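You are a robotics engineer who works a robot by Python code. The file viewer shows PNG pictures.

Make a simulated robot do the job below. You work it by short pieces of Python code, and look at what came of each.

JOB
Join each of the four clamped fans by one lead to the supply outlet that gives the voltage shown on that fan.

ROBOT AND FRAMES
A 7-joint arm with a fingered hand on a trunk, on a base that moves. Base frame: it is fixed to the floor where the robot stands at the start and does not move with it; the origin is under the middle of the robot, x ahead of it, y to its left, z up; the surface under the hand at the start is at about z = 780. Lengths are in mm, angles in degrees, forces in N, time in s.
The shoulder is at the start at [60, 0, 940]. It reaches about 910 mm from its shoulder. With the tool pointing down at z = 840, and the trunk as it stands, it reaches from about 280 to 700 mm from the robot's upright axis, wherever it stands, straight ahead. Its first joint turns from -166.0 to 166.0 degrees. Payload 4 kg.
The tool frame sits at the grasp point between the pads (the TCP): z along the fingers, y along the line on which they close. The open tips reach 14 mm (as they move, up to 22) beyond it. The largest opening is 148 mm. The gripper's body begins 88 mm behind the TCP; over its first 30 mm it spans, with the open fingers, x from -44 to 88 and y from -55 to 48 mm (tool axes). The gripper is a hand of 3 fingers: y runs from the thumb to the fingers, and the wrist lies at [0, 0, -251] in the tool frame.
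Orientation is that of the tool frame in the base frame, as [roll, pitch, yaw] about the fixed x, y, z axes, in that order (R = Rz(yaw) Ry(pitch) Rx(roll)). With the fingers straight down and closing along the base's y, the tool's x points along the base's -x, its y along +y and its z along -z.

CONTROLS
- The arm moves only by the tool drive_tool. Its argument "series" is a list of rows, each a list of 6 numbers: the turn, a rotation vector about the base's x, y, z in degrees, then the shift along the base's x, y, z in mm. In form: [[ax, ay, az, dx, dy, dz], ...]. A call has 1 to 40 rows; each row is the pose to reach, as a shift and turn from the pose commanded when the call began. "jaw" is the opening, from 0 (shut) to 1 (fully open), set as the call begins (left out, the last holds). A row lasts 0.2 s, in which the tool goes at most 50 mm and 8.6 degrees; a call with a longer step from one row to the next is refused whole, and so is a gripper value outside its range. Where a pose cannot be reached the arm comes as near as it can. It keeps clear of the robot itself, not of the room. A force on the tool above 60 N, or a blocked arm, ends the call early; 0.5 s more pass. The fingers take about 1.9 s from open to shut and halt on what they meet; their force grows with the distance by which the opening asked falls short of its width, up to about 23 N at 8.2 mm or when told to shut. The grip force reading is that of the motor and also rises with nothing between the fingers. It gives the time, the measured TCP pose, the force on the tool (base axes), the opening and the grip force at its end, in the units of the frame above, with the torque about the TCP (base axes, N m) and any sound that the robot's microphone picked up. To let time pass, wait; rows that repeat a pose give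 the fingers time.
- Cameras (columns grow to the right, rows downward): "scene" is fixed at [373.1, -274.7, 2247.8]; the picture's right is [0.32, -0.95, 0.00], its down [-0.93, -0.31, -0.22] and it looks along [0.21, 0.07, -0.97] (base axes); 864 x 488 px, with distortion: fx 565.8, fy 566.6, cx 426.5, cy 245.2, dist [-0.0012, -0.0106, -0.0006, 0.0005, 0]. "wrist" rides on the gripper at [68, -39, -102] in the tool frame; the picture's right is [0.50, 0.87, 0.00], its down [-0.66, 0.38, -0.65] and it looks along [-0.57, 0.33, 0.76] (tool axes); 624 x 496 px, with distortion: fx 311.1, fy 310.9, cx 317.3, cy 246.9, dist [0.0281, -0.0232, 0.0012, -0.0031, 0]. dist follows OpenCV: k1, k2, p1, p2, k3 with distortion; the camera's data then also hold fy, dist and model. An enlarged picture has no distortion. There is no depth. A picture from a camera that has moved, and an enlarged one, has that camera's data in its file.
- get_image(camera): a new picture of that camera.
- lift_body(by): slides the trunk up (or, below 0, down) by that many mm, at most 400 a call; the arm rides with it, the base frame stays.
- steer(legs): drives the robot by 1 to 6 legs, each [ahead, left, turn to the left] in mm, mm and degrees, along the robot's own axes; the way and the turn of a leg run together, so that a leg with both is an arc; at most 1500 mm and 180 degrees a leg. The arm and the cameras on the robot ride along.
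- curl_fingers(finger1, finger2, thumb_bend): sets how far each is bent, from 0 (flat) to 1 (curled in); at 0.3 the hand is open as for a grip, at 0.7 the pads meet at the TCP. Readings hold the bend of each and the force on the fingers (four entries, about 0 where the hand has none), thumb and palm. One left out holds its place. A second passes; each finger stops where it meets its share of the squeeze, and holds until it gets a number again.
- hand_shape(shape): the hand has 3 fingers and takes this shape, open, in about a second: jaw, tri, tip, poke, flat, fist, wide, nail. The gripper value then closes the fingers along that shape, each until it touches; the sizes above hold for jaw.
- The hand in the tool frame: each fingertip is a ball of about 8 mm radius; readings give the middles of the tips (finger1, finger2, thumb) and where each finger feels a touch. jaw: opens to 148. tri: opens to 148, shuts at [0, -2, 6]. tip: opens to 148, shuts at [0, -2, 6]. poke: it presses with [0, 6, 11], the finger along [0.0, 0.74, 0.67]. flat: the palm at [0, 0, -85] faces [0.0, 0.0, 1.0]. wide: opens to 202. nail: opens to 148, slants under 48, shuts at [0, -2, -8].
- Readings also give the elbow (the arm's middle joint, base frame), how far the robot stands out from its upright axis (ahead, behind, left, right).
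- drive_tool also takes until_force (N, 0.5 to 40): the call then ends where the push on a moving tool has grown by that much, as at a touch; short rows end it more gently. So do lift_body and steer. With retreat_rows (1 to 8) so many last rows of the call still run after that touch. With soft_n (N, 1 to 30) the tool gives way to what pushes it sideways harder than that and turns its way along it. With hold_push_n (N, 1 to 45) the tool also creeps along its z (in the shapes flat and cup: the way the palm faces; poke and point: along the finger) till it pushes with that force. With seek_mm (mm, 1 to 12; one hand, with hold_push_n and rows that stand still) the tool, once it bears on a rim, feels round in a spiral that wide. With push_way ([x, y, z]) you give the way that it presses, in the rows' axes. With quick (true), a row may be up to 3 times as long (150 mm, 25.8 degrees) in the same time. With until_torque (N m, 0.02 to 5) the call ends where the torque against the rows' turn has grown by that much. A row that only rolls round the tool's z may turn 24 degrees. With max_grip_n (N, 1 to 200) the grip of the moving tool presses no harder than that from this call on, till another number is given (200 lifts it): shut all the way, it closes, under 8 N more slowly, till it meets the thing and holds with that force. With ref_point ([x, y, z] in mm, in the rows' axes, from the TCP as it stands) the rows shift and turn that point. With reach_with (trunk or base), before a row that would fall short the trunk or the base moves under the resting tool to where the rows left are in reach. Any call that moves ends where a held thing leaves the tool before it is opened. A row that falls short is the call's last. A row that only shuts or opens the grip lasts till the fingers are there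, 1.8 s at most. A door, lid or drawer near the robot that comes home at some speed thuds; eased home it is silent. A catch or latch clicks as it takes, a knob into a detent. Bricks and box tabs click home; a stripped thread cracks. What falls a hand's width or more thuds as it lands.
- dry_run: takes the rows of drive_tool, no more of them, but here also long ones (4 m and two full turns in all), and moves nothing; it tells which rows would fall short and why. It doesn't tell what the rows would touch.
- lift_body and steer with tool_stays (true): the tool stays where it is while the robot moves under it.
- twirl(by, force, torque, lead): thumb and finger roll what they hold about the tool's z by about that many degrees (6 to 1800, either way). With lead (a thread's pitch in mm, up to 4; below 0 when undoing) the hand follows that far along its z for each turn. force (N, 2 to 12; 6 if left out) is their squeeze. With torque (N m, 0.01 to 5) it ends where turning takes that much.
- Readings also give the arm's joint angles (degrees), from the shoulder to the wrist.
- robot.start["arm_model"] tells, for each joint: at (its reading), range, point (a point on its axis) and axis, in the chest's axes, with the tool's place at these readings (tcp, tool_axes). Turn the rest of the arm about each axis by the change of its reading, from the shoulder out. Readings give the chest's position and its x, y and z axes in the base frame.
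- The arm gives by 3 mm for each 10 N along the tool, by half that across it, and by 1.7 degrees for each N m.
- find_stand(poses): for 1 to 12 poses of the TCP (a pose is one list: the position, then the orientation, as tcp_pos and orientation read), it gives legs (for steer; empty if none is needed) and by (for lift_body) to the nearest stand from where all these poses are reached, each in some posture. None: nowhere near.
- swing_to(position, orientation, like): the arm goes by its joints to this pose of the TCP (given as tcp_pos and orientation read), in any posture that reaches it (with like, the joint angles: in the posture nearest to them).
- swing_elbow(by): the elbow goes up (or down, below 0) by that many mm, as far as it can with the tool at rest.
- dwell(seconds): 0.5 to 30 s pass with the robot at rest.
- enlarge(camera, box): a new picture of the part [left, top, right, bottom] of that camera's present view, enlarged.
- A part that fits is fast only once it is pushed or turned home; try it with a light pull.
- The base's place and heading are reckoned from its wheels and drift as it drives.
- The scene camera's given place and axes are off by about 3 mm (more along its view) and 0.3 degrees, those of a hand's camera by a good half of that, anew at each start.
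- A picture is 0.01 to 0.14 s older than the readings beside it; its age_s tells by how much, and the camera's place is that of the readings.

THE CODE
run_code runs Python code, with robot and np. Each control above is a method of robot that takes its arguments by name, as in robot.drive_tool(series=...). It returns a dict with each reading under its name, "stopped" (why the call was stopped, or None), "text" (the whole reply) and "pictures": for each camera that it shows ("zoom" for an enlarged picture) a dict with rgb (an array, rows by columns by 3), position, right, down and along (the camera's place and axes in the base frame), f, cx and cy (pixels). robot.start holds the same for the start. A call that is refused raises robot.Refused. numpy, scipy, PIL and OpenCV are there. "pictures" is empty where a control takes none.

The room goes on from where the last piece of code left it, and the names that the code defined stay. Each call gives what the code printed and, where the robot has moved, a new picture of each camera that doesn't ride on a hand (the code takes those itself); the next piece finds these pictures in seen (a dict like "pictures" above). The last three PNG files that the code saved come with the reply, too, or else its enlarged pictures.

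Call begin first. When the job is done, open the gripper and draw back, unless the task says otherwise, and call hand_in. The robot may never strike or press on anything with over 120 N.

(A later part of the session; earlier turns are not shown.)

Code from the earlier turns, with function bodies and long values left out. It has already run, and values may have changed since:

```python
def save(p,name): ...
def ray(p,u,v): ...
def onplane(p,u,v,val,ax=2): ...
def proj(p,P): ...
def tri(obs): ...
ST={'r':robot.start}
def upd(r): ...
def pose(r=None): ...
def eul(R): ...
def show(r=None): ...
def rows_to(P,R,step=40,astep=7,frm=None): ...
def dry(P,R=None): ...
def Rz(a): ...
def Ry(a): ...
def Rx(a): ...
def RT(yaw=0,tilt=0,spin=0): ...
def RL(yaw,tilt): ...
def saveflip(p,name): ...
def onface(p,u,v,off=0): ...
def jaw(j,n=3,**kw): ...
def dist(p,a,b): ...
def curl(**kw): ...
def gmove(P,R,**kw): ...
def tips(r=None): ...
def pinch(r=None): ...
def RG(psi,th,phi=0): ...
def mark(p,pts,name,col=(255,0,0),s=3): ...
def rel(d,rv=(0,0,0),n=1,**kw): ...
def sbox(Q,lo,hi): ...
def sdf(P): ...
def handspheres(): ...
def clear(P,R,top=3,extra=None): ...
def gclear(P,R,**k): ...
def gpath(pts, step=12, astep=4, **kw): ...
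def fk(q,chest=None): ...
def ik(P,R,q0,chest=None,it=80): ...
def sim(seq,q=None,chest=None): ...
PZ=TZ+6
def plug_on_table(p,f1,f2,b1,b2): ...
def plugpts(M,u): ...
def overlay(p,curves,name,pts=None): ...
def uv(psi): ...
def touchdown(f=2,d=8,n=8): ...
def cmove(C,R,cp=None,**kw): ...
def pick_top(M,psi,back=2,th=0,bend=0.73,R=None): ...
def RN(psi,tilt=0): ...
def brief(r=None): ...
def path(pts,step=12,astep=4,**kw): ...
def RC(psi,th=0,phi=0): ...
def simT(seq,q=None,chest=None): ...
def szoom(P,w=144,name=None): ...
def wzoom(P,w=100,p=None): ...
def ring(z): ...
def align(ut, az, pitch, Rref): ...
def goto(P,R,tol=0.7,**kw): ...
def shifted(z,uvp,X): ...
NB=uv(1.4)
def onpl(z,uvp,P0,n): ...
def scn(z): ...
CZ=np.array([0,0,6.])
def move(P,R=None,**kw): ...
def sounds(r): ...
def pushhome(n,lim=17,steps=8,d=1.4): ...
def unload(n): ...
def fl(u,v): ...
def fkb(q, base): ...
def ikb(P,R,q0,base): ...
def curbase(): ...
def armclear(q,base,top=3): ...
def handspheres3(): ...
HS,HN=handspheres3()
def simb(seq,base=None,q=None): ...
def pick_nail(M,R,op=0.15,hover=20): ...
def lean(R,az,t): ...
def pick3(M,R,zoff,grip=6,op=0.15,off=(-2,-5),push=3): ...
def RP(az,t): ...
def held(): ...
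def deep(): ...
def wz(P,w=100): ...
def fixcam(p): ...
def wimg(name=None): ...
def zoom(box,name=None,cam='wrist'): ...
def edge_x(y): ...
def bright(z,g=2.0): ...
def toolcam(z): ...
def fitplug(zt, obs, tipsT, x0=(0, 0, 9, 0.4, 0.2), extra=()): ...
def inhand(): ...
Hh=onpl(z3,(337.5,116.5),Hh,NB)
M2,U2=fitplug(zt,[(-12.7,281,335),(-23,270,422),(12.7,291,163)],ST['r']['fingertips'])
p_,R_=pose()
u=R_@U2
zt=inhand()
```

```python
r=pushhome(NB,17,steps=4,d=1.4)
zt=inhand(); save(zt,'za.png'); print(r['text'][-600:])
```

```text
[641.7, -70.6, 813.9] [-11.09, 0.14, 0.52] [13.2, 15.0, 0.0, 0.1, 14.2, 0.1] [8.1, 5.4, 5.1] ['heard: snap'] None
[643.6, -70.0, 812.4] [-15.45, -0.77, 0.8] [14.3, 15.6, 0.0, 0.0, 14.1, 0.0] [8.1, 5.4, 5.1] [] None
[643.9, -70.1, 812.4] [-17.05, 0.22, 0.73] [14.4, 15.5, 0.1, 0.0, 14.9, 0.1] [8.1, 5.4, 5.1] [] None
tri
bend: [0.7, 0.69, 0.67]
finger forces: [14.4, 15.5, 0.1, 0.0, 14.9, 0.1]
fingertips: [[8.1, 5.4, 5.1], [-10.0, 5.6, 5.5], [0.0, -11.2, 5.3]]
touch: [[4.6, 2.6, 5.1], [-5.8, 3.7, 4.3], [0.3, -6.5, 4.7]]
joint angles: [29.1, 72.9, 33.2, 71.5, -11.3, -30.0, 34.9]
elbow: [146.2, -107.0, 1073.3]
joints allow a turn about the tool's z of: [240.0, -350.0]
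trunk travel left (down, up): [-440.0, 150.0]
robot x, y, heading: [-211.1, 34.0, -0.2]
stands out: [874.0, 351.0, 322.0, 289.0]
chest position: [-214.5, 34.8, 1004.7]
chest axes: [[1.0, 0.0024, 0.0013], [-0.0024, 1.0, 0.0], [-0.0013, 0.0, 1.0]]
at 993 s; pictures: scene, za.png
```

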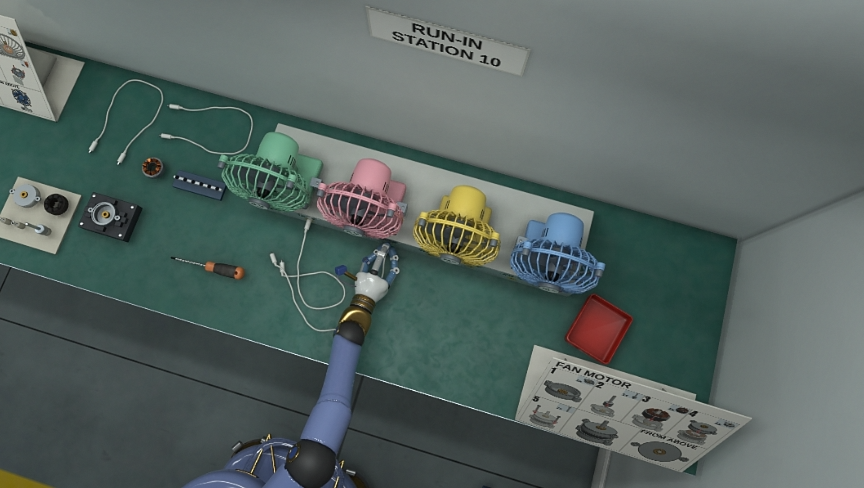

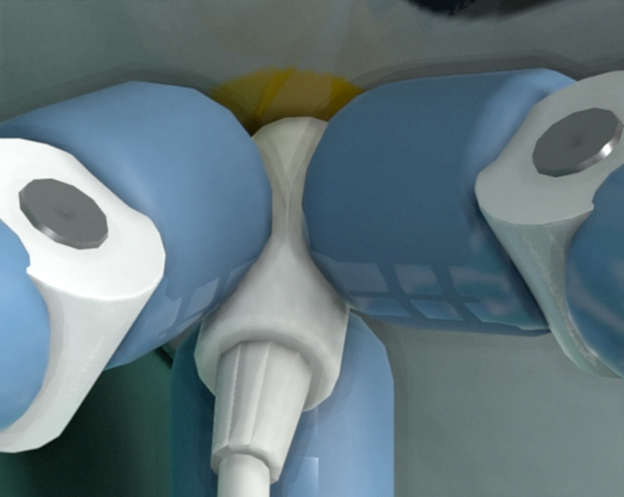

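```python
unload(NB)
jaw(0.16,3,max_grip_n=200); brief()
rel(-NB*30+[0,0,3],n=5,until_force=4); brief()
rel(-NB*25+[0,0,25],n=5,until_force=4); brief()
jaw(0.3,2)
wimg('w0.png')
move((540,-70,900),RC(1.4,55),step=12,astep=4,quiet=True); brief()
wimg('w.png')
```

```text
unloaded [-0.73, -0.9, 0.18]
[639.7, -69.7, 812.8] F [-0.1, -0.7, 0.0] w 24.8 tips [[16.7, 9.7, 5.3], [-17.4, 10.3, 6.2], [0.4, -18.7, 4.6]] ff [0.0, 0.0, 0.0, 0.0, 0.0, 0.0] touch None 
[610.9, -70.6, 814.9] F [-0.7, 0.0, 0.5] w 25.0 tips [[16.7, 9.7, 5.3], [-17.4, 10.3, 6.2], [0.4, -18.7, 4.6]] ff [0.1, 0.1, 0.0, 0.0, 0.0, 0.0] touch None 
[587.5, -71.8, 841.0] F [0.3, -0.1, 0.2] w 25.0 tips [[16.7, 9.7, 5.3], [-17.4, 10.3, 6.2], [0.4, -18.7, 4.6]] ff [0.0, 0.1, 0.1, 0.0, 0.0, 0.0] touch None 
[539.8, -69.8, 900.9] F [-0.4, 1.4, -0.8] w 46.1 tips [[25.7, 15.1, 6.3], [-25.9, 15.3, 6.3], [0.1, -29.6, 4.7]] ff [0.1, 0.1, 0.1, 0.0, 0.1, 0.0] touch None
at 1006 s; pictures: scene, w0.png, w.png
```

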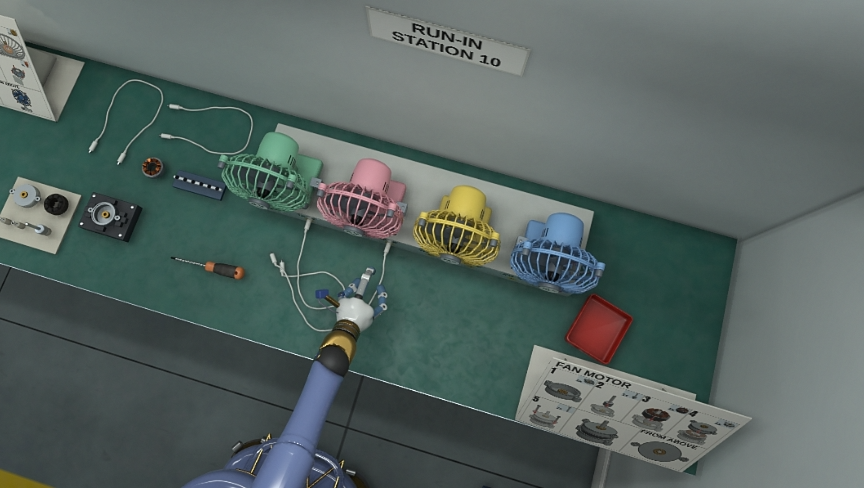

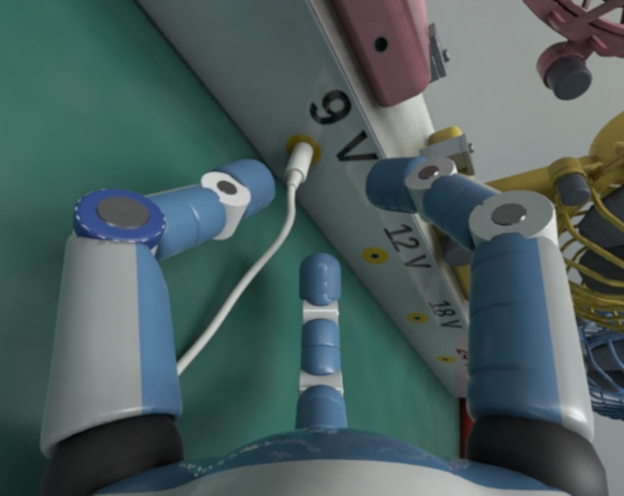

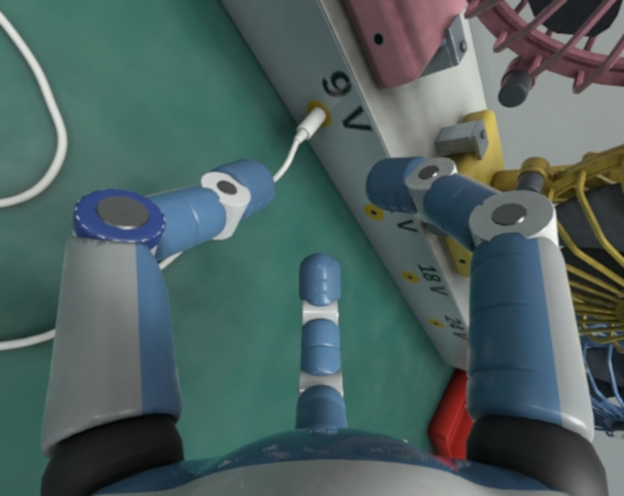

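```python
seq=[((420,-40,930),RC(0,20)),((380,60,930),RN(-120))]
simb(seq)
for P,R in seq: move(P,R,quiet=True,step=25,astep=7); print(ST['r']['joint angles'])
r=upd(robot.steer(legs=[[110,70,0]])); print(curbase())
r=upd(robot.hand_shape(shape='nail')); jaw(0.15,2,max_grip_n=200)
move((430,0,900),RN(-120),quiet=True,step=25)
z=szoom(np.array([500,120,785.]),w=144,name='sz.png')
```

```text
[420. -40. 930.] q [ 9.3 28.   1.1 89.8  3.6 42.5 49.1] err 0.0 (91, 'cage', 'f30') (248, 'table', 'fore')
[380.  60. 930.] q [ 1.7 34.3  7.2 76.8 -4.3 69.2 35.6] err 0.0 (147, 'table', 'f270') (226, 'cage', 'fore')
[10.3, 27.7, 1.8, 90.2, 3.3, 42.3, 49.4]
[2.0, 34.3, 7.4, 77.5, -4.6, 68.3, 35.9]
(-106.5, 104.7, 0.1, 1004.8)
at 1016 s; pictures: scene, sz.png
```

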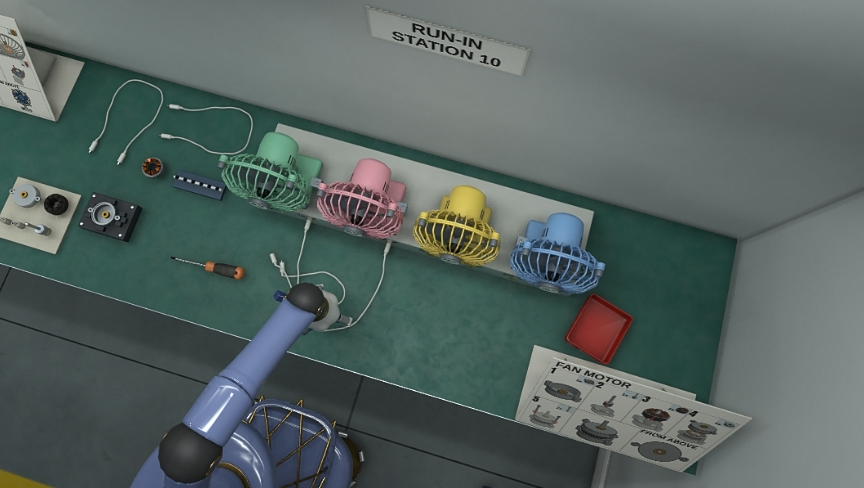

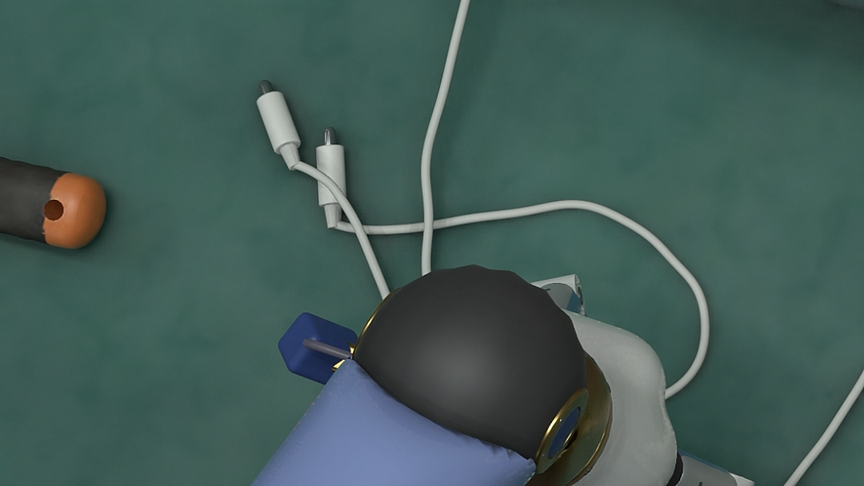

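```python
zs=scn(z); M0=onplane(zs,278,120,PZ); print(M0, onplane(zs,331,174,PZ))
M0=M0+[4,8,0]
seq=[((500,150,870),RN(-50)),(M0+[0,0,55],RN(40))]
simb(seq)
for P,R in seq: move(P,R,quiet=True,step=20,astep=8)
upd(robot.dwell(seconds=0.5))
z=wzoom(M0,w=170); save(z,'z.png'); print(ST['r']['joint angles'])
```

```text
[530.2 198.6 786.5] [515.1 167.6 786.5]
[500. 150. 870.] q [  8.3  41.5  20.9  78.  -15.4  63.3 -25.2] err 0.0 (69, 'cage', 'body') (92, 'cage', 'fore')
[534.2 206.6 841.5] q [   9.4   54.9   38.2   65.5  -32.6   69.8 -102.5] err 0.0 (34, 'cage', 'body') (49, 'cage', 'fore')
[9.3, 55.2, 38.2, 64.4, -32.4, 70.5, -102.7]
at 1022 s; pictures: scene, z.png
```

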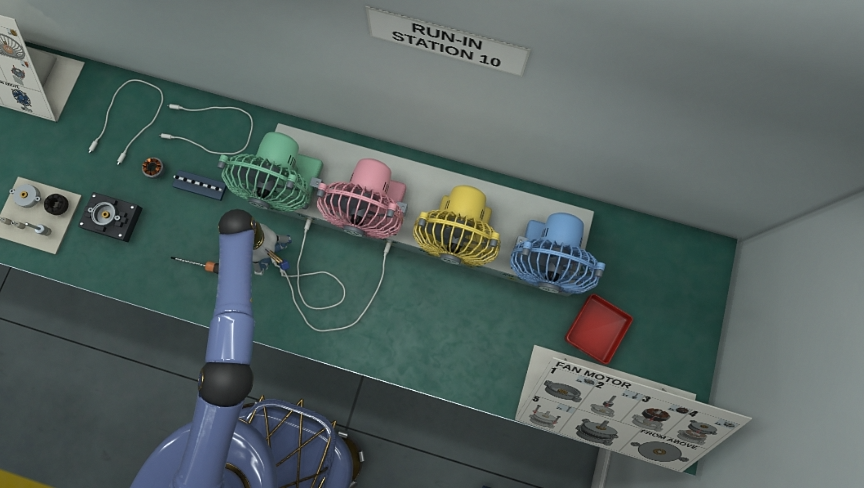

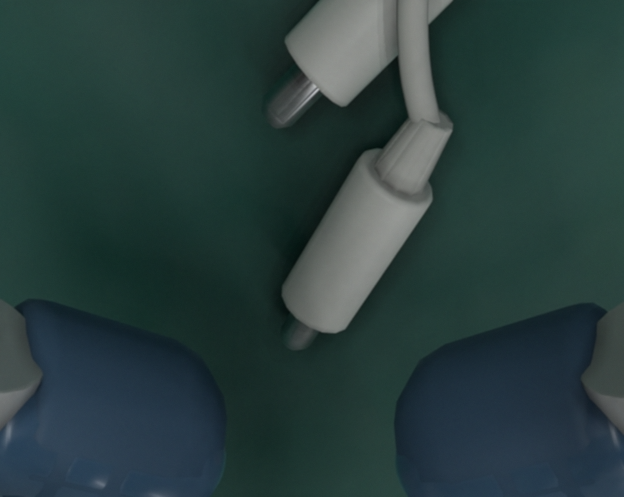

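```python
M,psi=plug_on_table(z,(282,292),(345,329),(364,153),(432,196))
Q=onplane(z,275,122,PZ)-M; print('B1 tip s %.1f t %.1f'%(Q@uv(psi),Q@uv(psi+90)))
overlay(z,plugpts(M,uv(psi)),'z.png')
simb([(M+[0,0,5],RN(psi)),(M+[-10,0,90],RN(psi)),((420,90,860),RN(-50)),((270,-10,820),RN(-140)),((240,-40,760),RN(-160,-10))])
ok=pick3(M,RN(psi),0,grip=5,off=(-0.5,-4)); print(ok,deep())
```

```text
mid [527.9 208.7 786.5] psi 41.0 len 24.9
B1 tip s -10.6 t -19.1
[527.9 208.7 791.5] q [   9.4   57.7   36.8   69.7  -34.5   63.4 -101.3] err 0.0 (13, 'table', 'f150') (45, 'cage', 'fore')
[517.9 208.7 876.5] q [  10.9   49.9   39.9   69.   -31.1   71.5 -102.7] err 0.0 (30, 'table', 'f30') (50, 'cage', 'fore')
[420.  90. 860.] q [ 18.6  29.6  21.8 100.8 -13.4  52.2 -31. ] err 0.0 (51, 'cage', 'body') (77, 'cage', 'fore')
[270. -10. 820.] q [ 20.3  15.5   0.3 130.8  -0.1  33.7  30.2] err 0.0 (45, 'table', 'f30') (186, 'cage', 'fore')
[240. -40. 760.] q [ 41.7  22.    9.2 140.6  21.6  12.5  15.9] err 0.0 (33, 'table', 'f30') (191, 'table', 'chest')
[525.6, 210.7, 780.6] F [0.2, -0.9, 1.9] w 22.5 tips [[16.4, 9.4, -9.3], [-16.5, 10.2, -8.7], [0.2, -18.4, -8.3]] ff [0.0, 0.0, 0.0, 0.0, 1.8, 0.0] touch [None, None, [-0.2, -17.7, -0.8]] STOP:stopped in row 10: the force on the tool changed by as much as was asked; the commanded pose now lies on the row's line, as far along as the tool got
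[525.4, 211.7, 779.1] F [-0.6, -0.4, 0.2] w 14.6 tips [[10.9, 6.1, -10.2], [-12.0, 7.1, -10.0], [0.2, -14.2, -9.2]] ff [0.8, 1.7, 0.1, 0.0, 3.1, 0.0] touch [[9.7, -0.1, -10.8], [-8.0, 0.7, -8.7], [-0.6, -12.2, -6.5]] 
[527.0, 209.1, 789.9] F [0.0, -0.7, -0.8] w 12.3 tips [[11.1, 5.6, -9.2], [-10.5, 7.2, -9.0], [0.2, -14.2, -9.2]] ff [1.5, 3.0, 0.1, 0.0, 3.9, 0.1] touch [[9.3, 0.0, -10.6], [-7.0, 1.3, -7.5], [0.2, -10.6, -9.5]] 
True True
at 1032 s; pictures: scene, z.png, g.png
```

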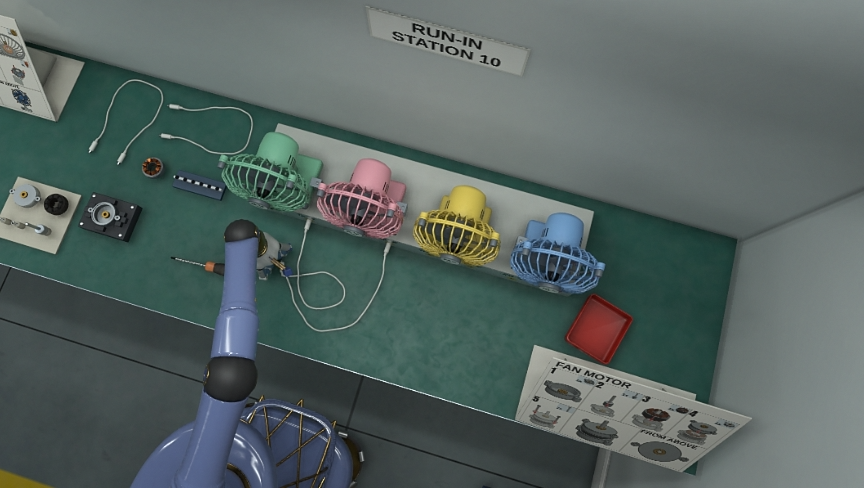

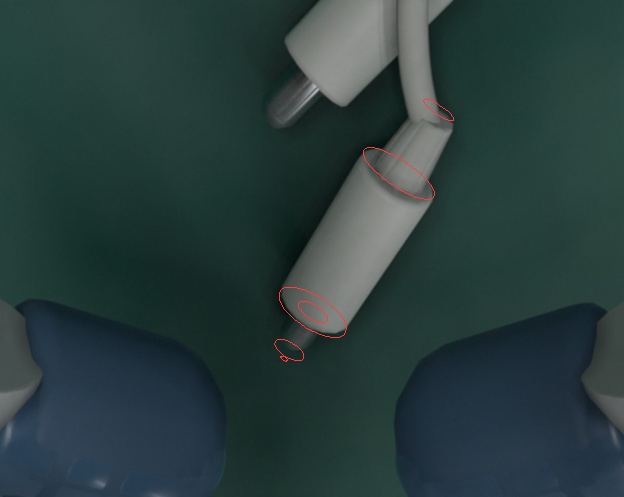

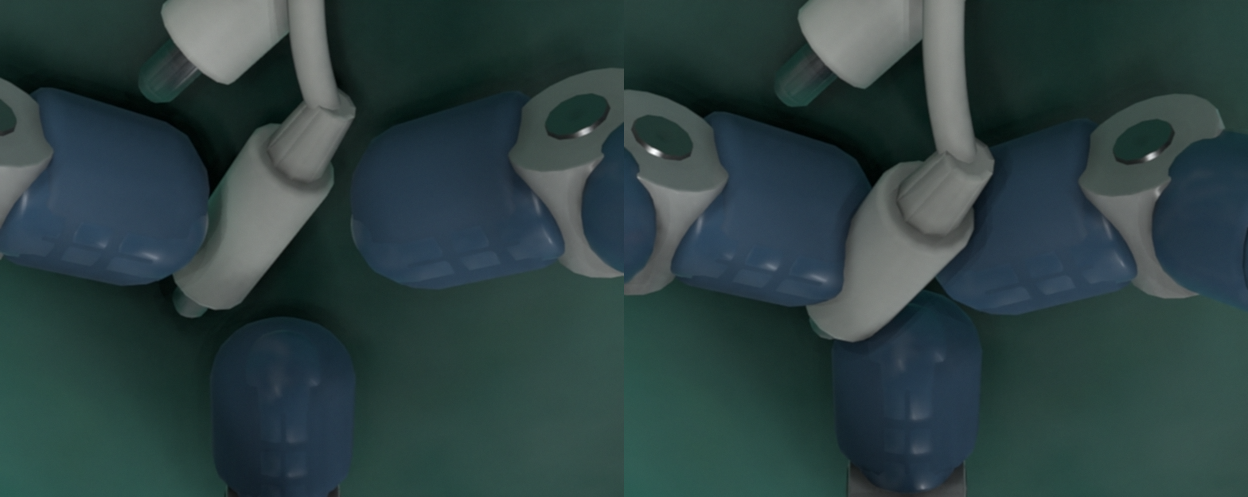

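```python
seq=[(M+[-10,0,90],RN(psi)),((420,90,870),RN(-50)),((275,-80,830),RN(-140)),((240,-110,720),RN(-170,-5)),((240,-120,660),RN(-170,-5))]
q=simb(seq)
for P,R in seq[:4]:
    move(P,R,quiet=True,step=22,astep=8); print(ST['r'].get('touch'),ST['r']['joint angles'])
    if not held(): break
wimg('w.png')
```

```text
[517.9 208.7 876.5] q [  10.7   49.8   39.4   69.   -30.8   71.4 -102.9] err 0.0 (29, 'table', 'f270') (49, 'cage', 'fore')
[420.  90. 870.] q [ 18.5  28.6  21.7 100.2 -12.7  53.6 -31.5] err 0.0 (51, 'cage', 'body') (77, 'cage', 'fore')
[275. -80. 830.] q [ 28.7  18.4  -1.5 123.5   0.8  38.1  19.4] err 0.0 (54, 'table', 'f30') (186, 'cage', 'fore')
[ 240. -110.  720.] q [ 39.5  32.7  -0.2 130.3  16.1  14.3  24.9] err 0.0 (16, 'table', 'f30') (177, 'table', 'fore')
[ 240. -120.  660.] q [ 43.7  43.8   3.  126.8  16.5   6.6  22.2] err 0.0 (1, 'table', 'cam') (127, 'table', 'fore')
[[8.9, 0.3, -12.5], [-8.5, 2.3, -7.9], [0.7, -10.4, -8.9]] [10.5, 49.6, 39.1, 68.7, -30.3, 71.4, -103.4]
[[7.8, -0.4, -9.8], [-6.9, 1.5, -7.9], [-0.7, -10.3, -9.1]] [16.9, 28.6, 19.9, 99.9, -11.8, 53.8, -31.7]
[[8.3, -1.0, -10.5], [-7.2, 1.3, -7.5], [0.5, -10.9, -9.3]] [26.3, 18.8, -4.2, 123.3, 1.9, 38.0, 18.4]
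[[6.5, 0.0, -9.9], [-6.7, 2.0, -8.1], [0.5, -10.3, -8.7]] [39.6, 32.3, -0.3, 130.5, 16.1, 14.4, 24.7]
at 1041 s; pictures: scene, w.png
```

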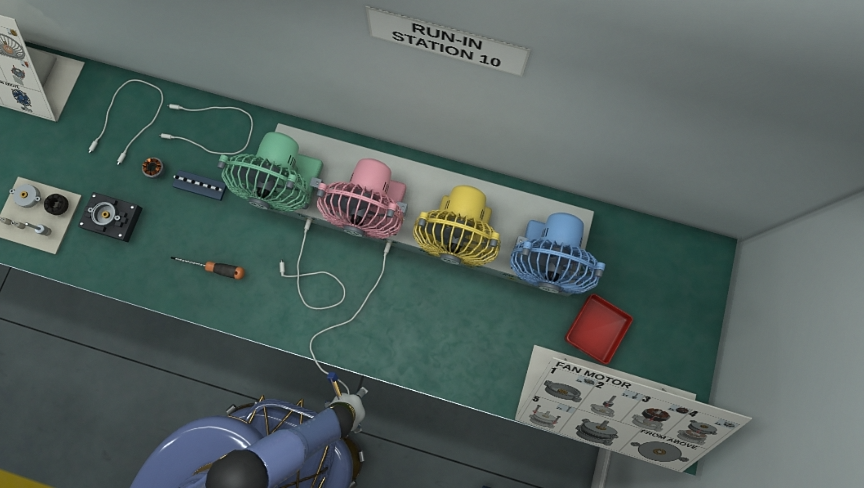

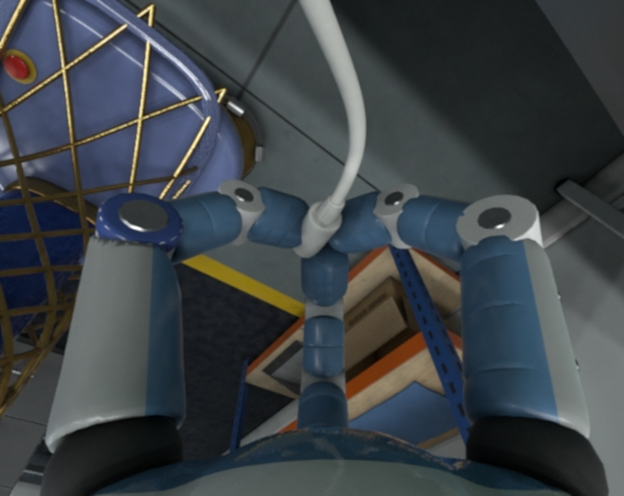

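```python
seq=[((235,-110,715),RN(-110)),((240,-105,640),RN(-100))]
simb(seq)
for P,R in seq:
    move(P,R,quiet=True,step=15,astep=8); print(ST['r'].get('touch'),ST['r']['joint angles'],ST['r']['wrist_force'])
jaw(0.3,4,max_grip_n=200); brief(); print(sounds(ST['r']))
move((225,-105,760),RN(-100),quiet=True,step=20)
move((260,-20,880),RN(-70),quiet=True,step=25); print(ST['r']['joint angles'])
z=szoom(np.array([480,30,785.]),w=220,name='sz.png')
```

```text
[ 235. -110.  715.] q [ 42.4  34.3   5.5 128.1 -10.1  18.   -8.2] err 0.0 (23, 'table', 'f30') (166, 'table', 'fore')
[ 240. -105.  640.] q [ 39.1  47.4   3.  124.7 -15.5   8.3 -11.6] err 0.0 (32, 'table', 'body') (99, 'table', 'fore')
[[6.8, 0.1, -11.2], [-6.9, 1.9, -8.6], [0.1, -10.7, -8.3]] [42.7, 34.2, 5.6, 128.1, -9.2, 18.0, -8.6] [0.6, -0.2, -0.1]
[[7.4, -0.3, -10.1], [-6.9, 2.3, -8.6], [0.5, -11.3, -8.0]] [38.2, 47.3, 2.6, 124.8, -14.7, 8.1, -12.1] [0.3, 0.3, 0.2]
[240.9, -101.6, 640.9] F [-0.2, 0.0, 0.2] w 46.8 tips [[26.7, 14.4, -7.9], [-26.6, 15.4, -7.3], [0.2, -31.0, -7.6]] ff [0.1, 0.1, 0.0, 0.1, 0.0, 0.0] touch None 
[]
[45.4, 7.6, 24.6, 128.1, -4.2, 45.1, -37.5]
at 1051 s; pictures: scene, sz.png
```

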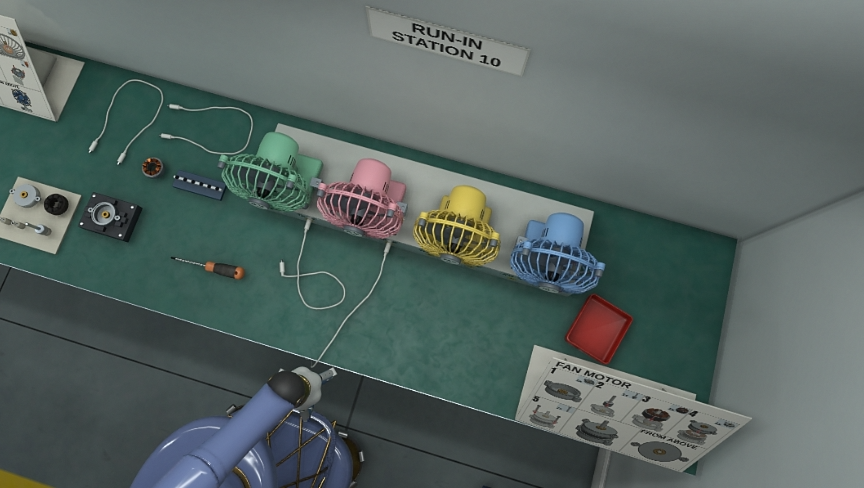

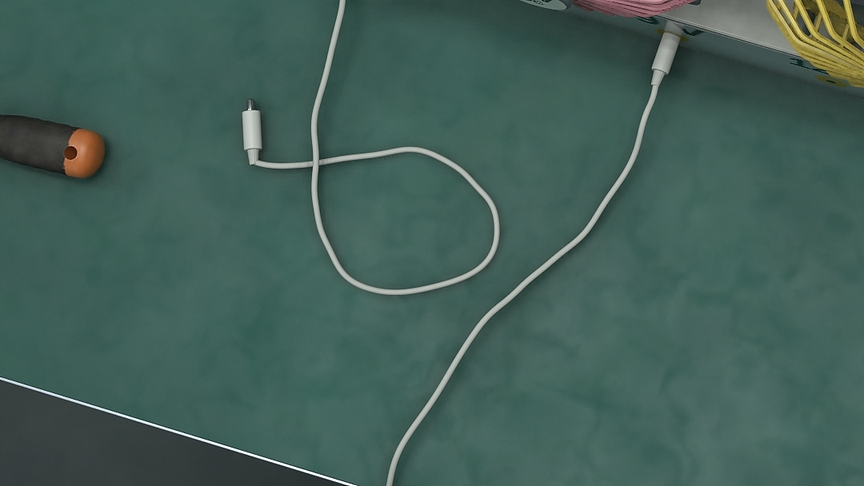

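```python
jaw(0.15,1,max_grip_n=200)
M0=onplane(scn(z),252,130,PZ)+[-2,10,0]; print(M0)
seq=[((440,130,870),RN(-30)),(M0+[0,0,55],RN(19))]
for P,R in seq: move(P,R,quiet=True,step=25,astep=8)
upd(robot.dwell(seconds=0.5))
z=wzoom(M0,w=150); save(z,'z.png'); print(ST['r']['joint angles'])
```

```text
[512.6 177.6 786.5]
[15.9, 51.5, 41.2, 74.3, -34.1, 66.2, -81.1]
at 1061 s; pictures: scene, z.png
```

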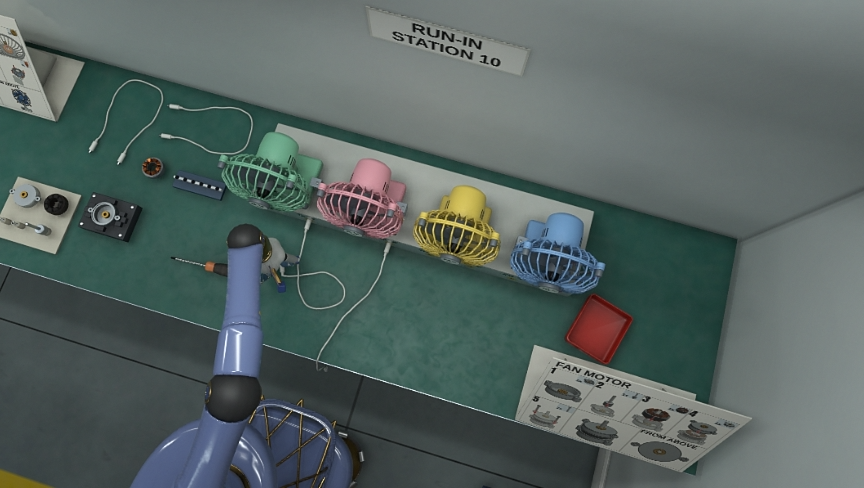

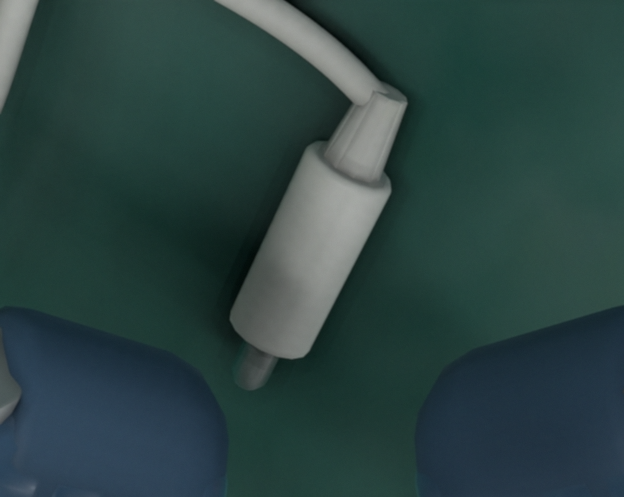

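```python
M,psi=plug_on_table(z,(230,318),(309,355),(308,146),(392,185))
seq=[(M+[-10,10,70],RN(psi)),((400,215,880),RN(-30)),((250,220,830),RN(-80))]
q=simb(seq+[((235,215,700),RN(-90)),((238,210,650),RN(-90))])
ok=pick3(M,RN(psi),0,grip=5,off=(0,-4)); print(ok,deep())
if ok:
  for P,R in seq:
    move(P,R,quiet=True,step=20,astep=8); print(ST['r'].get('touch'),ST['r']['joint angles'],ST['r']['wrist_force'])
    if not held(): break
z=szoom(np.array([450,130,785.]),w=220,name='sz.png')
```

```text
mid [513.7 178.1 786.5] psi 25.7 len 26.4
[503.7 188.1 856.5] q [ 16.4  49.5  43.3  76.2 -34.4  67.5 -85.9] err 0.0 (59, 'cage', 'body') (76, 'cage', 'fore')
[400. 215. 880.] q [ 13.6  29.5  36.  101.2 -20.4  56.  -29.5] err 0.0 (70, 'cage', 'body') (91, 'cage', 'fore')
[250. 220. 830.] q [  5.2  13.3  28.7 133.9 -11.1  34.9  22.1] err 0.0 (62, 'table', 'f150') (191, 'table', 'chest')
[235. 215. 700.] q [-14.   33.9   8.  137.8 -27.7   9.6  48.2] err 0.0 (34, 'table', 'body') (150, 'table', 'fore')
[238. 210. 650.] q [-19.4  43.7   1.  135.1 -29.5   1.4  49.8] err 0.0 (26, 'table', 'body') (104, 'table', 'fore')
[512.3, 180.7, 780.0] F [0.0, -0.5, 1.1] w 22.5 tips [[15.8, 10.5, -8.4], [-17.1, 9.6, -8.3], [0.8, -18.6, -8.2]] ff [0.3, 0.3, 0.0, 0.0, 0.3, 0.0] touch [[15.5, 9.9, 0.6], None, None] STOP:stopped in row 10: the force on the tool changed by as much as was asked; the commanded pose now lies on the row's line, as far along as the tool got
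[511.5, 181.1, 779.3] F [-0.7, 0.2, 1.9] w 14.7 tips [[12.1, 7.2, -8.8], [-9.6, 7.9, -10.0], [-0.4, -15.7, -8.0]] ff [3.0, 2.0, 0.1, 0.0, 6.7, 0.0] touch [[10.6, 2.1, -8.2], [-10.1, 1.0, -7.6], [1.0, -11.0, -4.5]] 
[511.9, 180.3, 790.3] F [0.5, -0.3, 0.1] w 14.3 tips [[10.9, 7.7, -9.3], [-9.6, 7.9, -10.0], [-0.4, -15.7, -8.0]] ff [2.4, 2.1, 0.1, 0.0, 4.5, 0.0] touch [[10.6, 2.1, -8.4], [-8.6, 1.4, -7.7], [0.3, -10.5, -7.2]] 
True True
[[10.8, 0.5, -7.6], [-9.1, 0.5, -8.6], [-0.6, -10.3, -6.5]] [16.6, 49.7, 44.0, 76.1, -35.1, 67.7, -85.6] [0.1, -0.5, -0.3]
[[10.5, 1.1, -8.3], [-8.6, 1.4, -7.4], [-0.5, -10.2, -6.5]] [15.1, 29.9, 37.4, 101.5, -20.9, 55.6, -28.7] [0.4, 0.5, -0.3]
[[10.5, 0.2, -8.2], [-9.3, 1.1, -8.6], [0.0, -9.8, -6.4]] [5.6, 13.6, 29.2, 133.4, -11.3, 35.6, 22.1] [0.5, -0.2, -0.1]
at 1074 s; pictures: scene, g.png, sz.png
```

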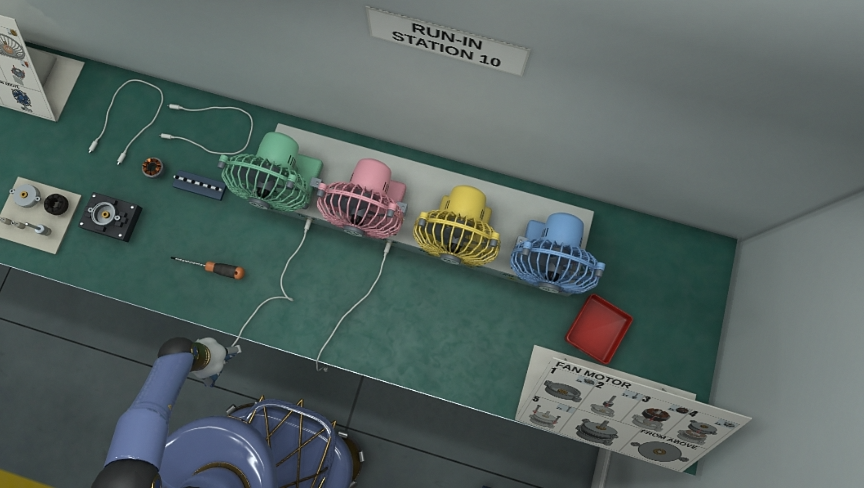

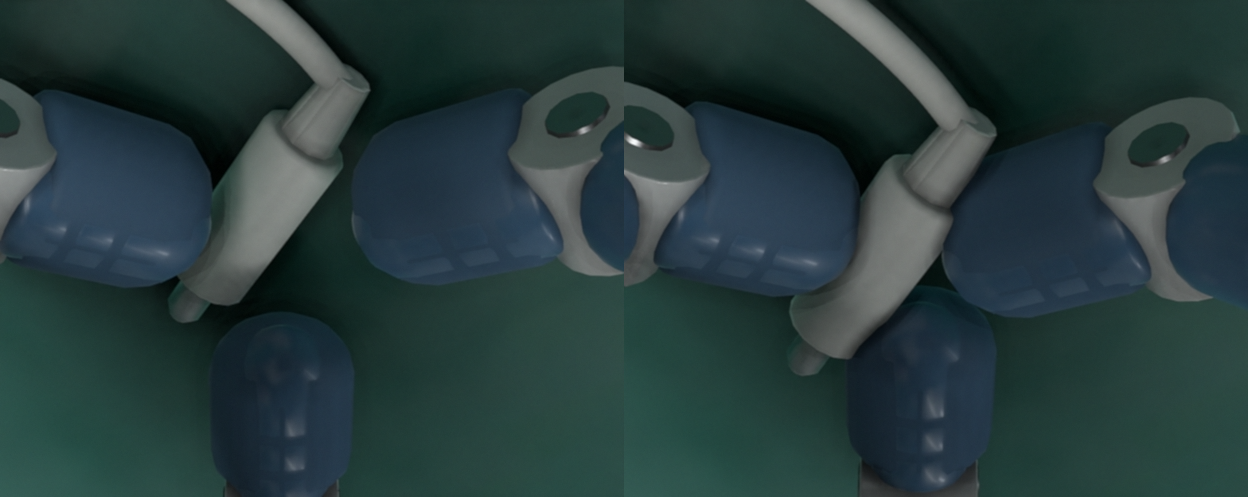

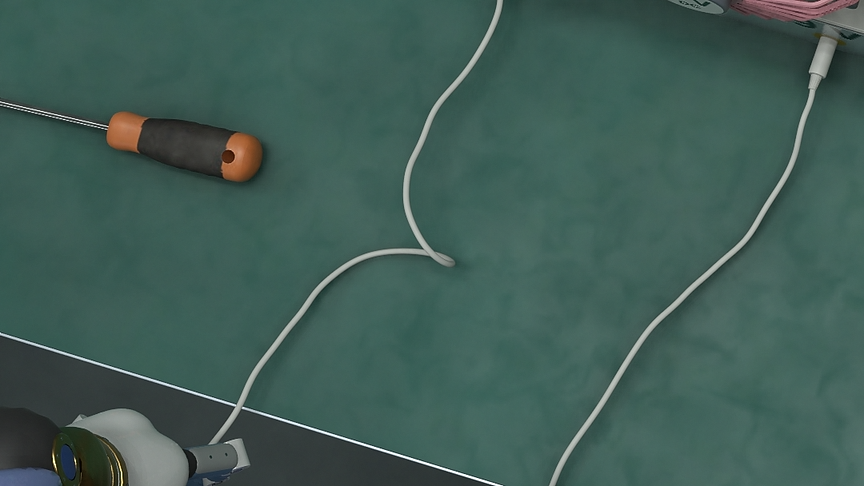

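```python
for P,R in [((235,205,740),RN(-90)),((238,195,680),RN(-90))]:
    move(P,R,quiet=True,step=12,astep=8); print(ST['r'].get('touch'),ST['r']['joint angles'],ST['r']['wrist_force'])
z=szoom(np.array([450,130,785.]),w=220,name='sz0.png')
jaw(0.3,4,max_grip_n=200); brief(); print(sounds(ST['r']))
move((220,195,790),RN(-90),quiet=True,step=20)
z=szoom(np.array([450,130,785.]),w=220,name='sz.png')
```

```text
[[10.5, 0.9, -5.9], [-8.9, 1.3, -8.3], [0.2, -9.2, -7.5]] [-6.7, 26.4, 14.4, 138.9, -23.3, 16.8, 41.9] [1.0, -0.7, -0.1]
[[9.1, 0.0, -4.7], [-9.0, 0.8, -8.3], [0.7, -10.1, -6.7]] [-13.8, 37.1, 4.1, 137.7, -27.6, 5.6, 44.8] [0.1, 0.4, -0.2]
[239.3, 195.3, 681.4] F [-0.2, 0.4, -0.5] w 47.5 tips [[26.0, 14.6, -7.5], [-25.2, 13.8, -7.7], [-0.5, -30.3, -8.4]] ff [0.0, 0.0, 0.0, 0.0, 0.1, 0.1] touch None 
[]
at 1081 s; pictures: scene, sz0.png, sz.png
```

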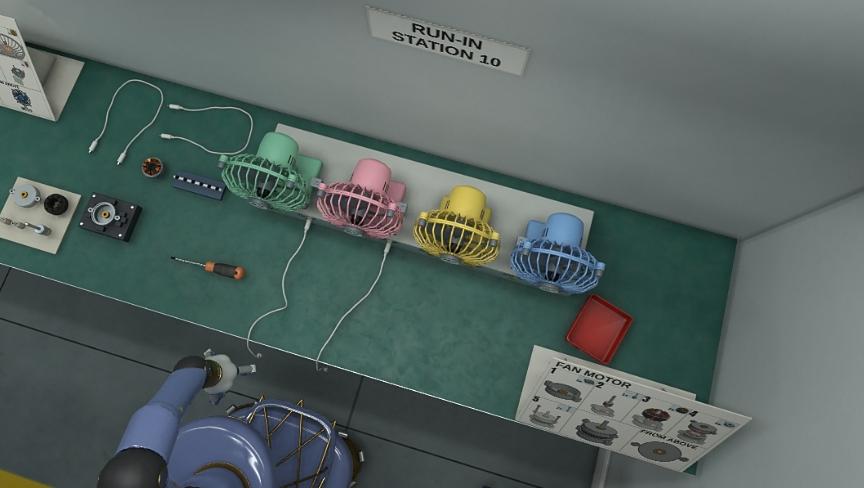

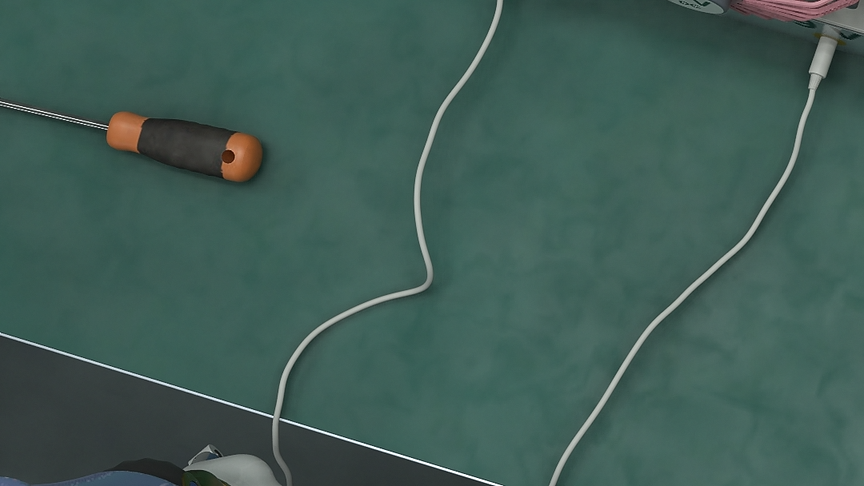

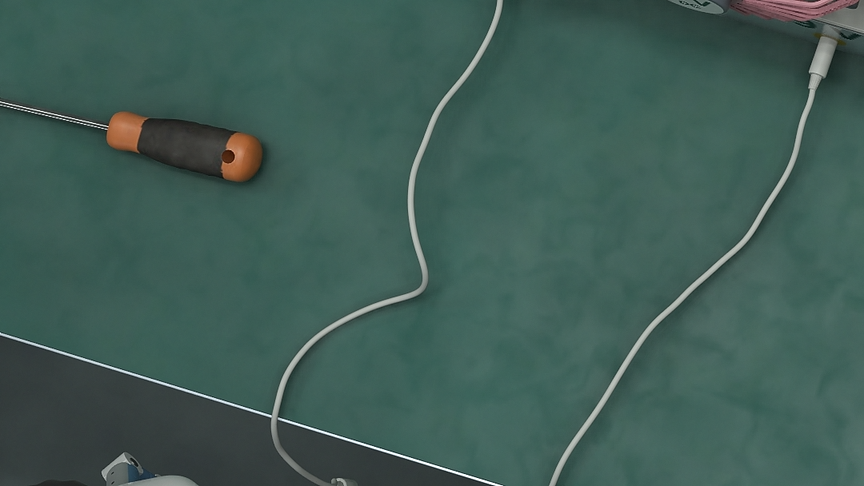

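```python
Jp=np.array([672,-49,871.])
for th in (80,85,90,95):
    for roll in (0,30,60,-30):
        R=RC(1.4,th)@Rz(roll); print(th,roll,clear(Jp-NB*15-R@CZ,R))
print(HS[:9])
r=upd(robot.steer(legs=[[-110,-30,0]])); print(curbase())
r=upd(robot.hand_shape(shape='tri')); jaw(0.28,1,max_grip_n=200)
```

```text
80 0 [(4, 'cage', 'f30'), (12, 'fanbase', 'f30'), (12, 'supply', 'f150')]
80 30 [(10, 'supply', 'f150'), (12, 'fanbase', 'f30'), (13, 'cage', 'f30')]
80 60 [(11, 'supply', 'f150'), (14, 'fanbase', 'f30'), (16, 'cage', 'f270')]
80 -30 [(6, 'cage', 'f30'), (10, 'supply', 'f270'), (12, 'fanbase', 'f30')]
85 0 [(9, 'cage', 'f30'), (11, 'supply', 'f150'), (14, 'fanbase', 'f30')]
85 30 [(8, 'supply', 'f150'), (14, 'fanbase', 'f30'), (15, 'cage', 'f30')]
85 60 [(9, 'supply', 'f150'), (15, 'fanbase', 'f30'), (18, 'cage', 'f270')]
85 -30 [(8, 'supply', 'f270'), (11, 'cage', 'f30'), (14, 'fanbase', 'f30')]
90 0 [(9, 'supply', 'f150'), (13, 'cage', 'f30'), (16, 'fanbase', 'f150')]
90 30 [(7, 'supply', 'f150'), (16, 'fanbase', 'f30'), (18, 'cage', 'f30')]
90 60 [(7, 'supply', 'f150'), (16, 'fanbase', 'f30'), (20, 'cage', 'f270')]
90 -30 [(7, 'supply', 'f270'), (14, 'cage', 'f30'), (16, 'fanbase', 'f150')]
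95 0 [(7, 'supply', 'f150'), (15, 'fanbase', 'f150'), (16, 'cage', 'f30')]
95 30 [(5, 'supply', 'f150'), (14, 'fanbase', 'f150'), (20, 'cage', 'f30')]
95 60 [(4, 'supply', 'f150'), (14, 'fanbase', 'f150'), (22, 'cage', 'f270')]
95 -30 [(5, 'supply', 'f270'), (14, 'fanbase', 'f270'), (16, 'cage', 'f30')]
[[ 21.7  12.5 -11.    9.5]
 [ 28.9  16.7 -20.7  10. ]
 [ 36.1  20.8 -30.3  10.5]
 [ 43.3  25.  -40.   11. ]
 [ 43.3  25.  -40.   11. ]
 [ 40.7  23.5 -52.5  11.5]
 [ 38.1  22.  -65.   12. ]
 [ 35.5  20.5 -77.5  12.5]
 [ 32.9  19.  -90.   13. ]]
(-215.0, 74.8, 0.2, 1004.9)
at 1088 s; pictures: scene
```

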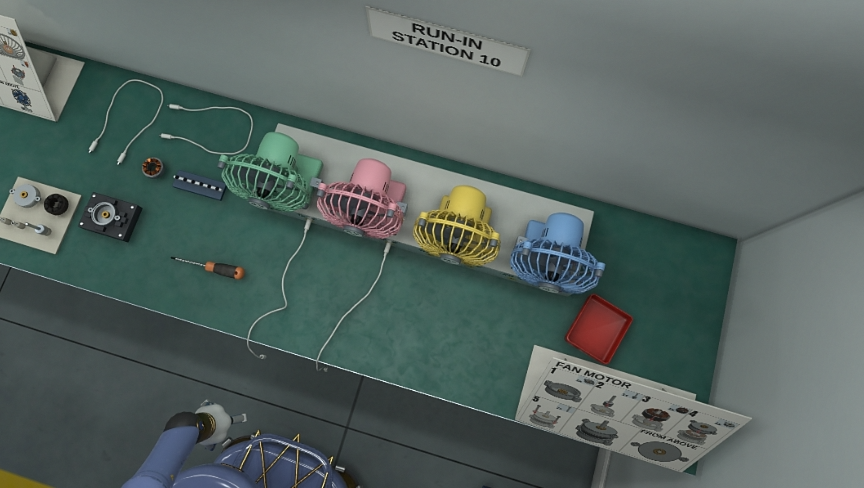

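```python
Rj=RC(1.4,85)@Rz(20)
Jp=np.array([676,-40,871.]); Jg=np.array([670,182,871.])
seq=[((300,100,930),RC(0,0)),((450,-20,900),RC(1.4,55)),(Jp+[-130,0,0],Rj),(Jp+[-75,-25,-8],Rj),(Jp+[-130,0,0],Rj),(Jg+[-130,0,0],Rj),(Jg+[-75,-25,-8],Rj)]
simb(seq)
jaw(0.2,1)
for P,R in seq[:3]: move(P,R,quiet=True,step=25,astep=7); print(ST['r']['joint angles'])
upd(robot.dwell(seconds=0.5)); w1=wimg('w0.png'); za=bright(wzoom(Jp,w=104,p=w1)); save(za,'za.png')
move(*seq[3],quiet=True,step=12,until_force=5); upd(robot.dwell(seconds=0.5)); w2=wimg('w.png'); zb=bright(wzoom(Jp,w=104,p=w2)); save(zb,'zb.png')
```

```text
[300. 100. 930.] q [ 7.9 21.6 13.7 98.  -5.7 61.1 67.8] err 0.0 (114, 'table', 'f30') (291, 'table', 'fore')
[450. -20. 900.] q [ 39.8  32.   31.1 115.6  -6.5 -16.6  45.3] err 0.0 (106, 'table', 'f150') (236, 'table', 'fore')
[546. -40. 871.] q [ 45.8  64.9  41.1 100.  -23.7 -49.9  54.8] err 0.0 (45, 'table', 'f150') (77, 'table', 'fore')
[601. -65. 863.] q [ 42.5  71.1  41.1  83.7 -28.5 -40.8  59.1] err 0.0 (37, 'table', 'f150') (67, 'table', 'fore')
[546. -40. 871.] q [ 45.8  64.9  41.1 100.  -23.7 -49.9  54.8] err 0.0 (39, 'table', 'f150') (69, 'table', 'fore')
[540. 182. 871.] q [ 21.7  66.8  45.6 102.5   2.8 -66.6  37.9] err 0.0 (45, 'table', 'f150') (77, 'table', 'fore')
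[595. 157. 863.] q [ 21.2  70.7  44.   89.6  -0.3 -56.8  39. ] err 0.0 (37, 'table', 'f150') (67, 'table', 'fore')
[6.5, 21.5, 12.4, 97.7, -5.5, 61.4, 67.6]
[41.1, 32.3, 32.9, 116.2, -5.1, -16.9, 43.3]
[44.6, 64.4, 39.9, 100.1, -23.4, -50.6, 56.0]
at 1099 s; pictures: scene, za.png, w.png, zb.png
```

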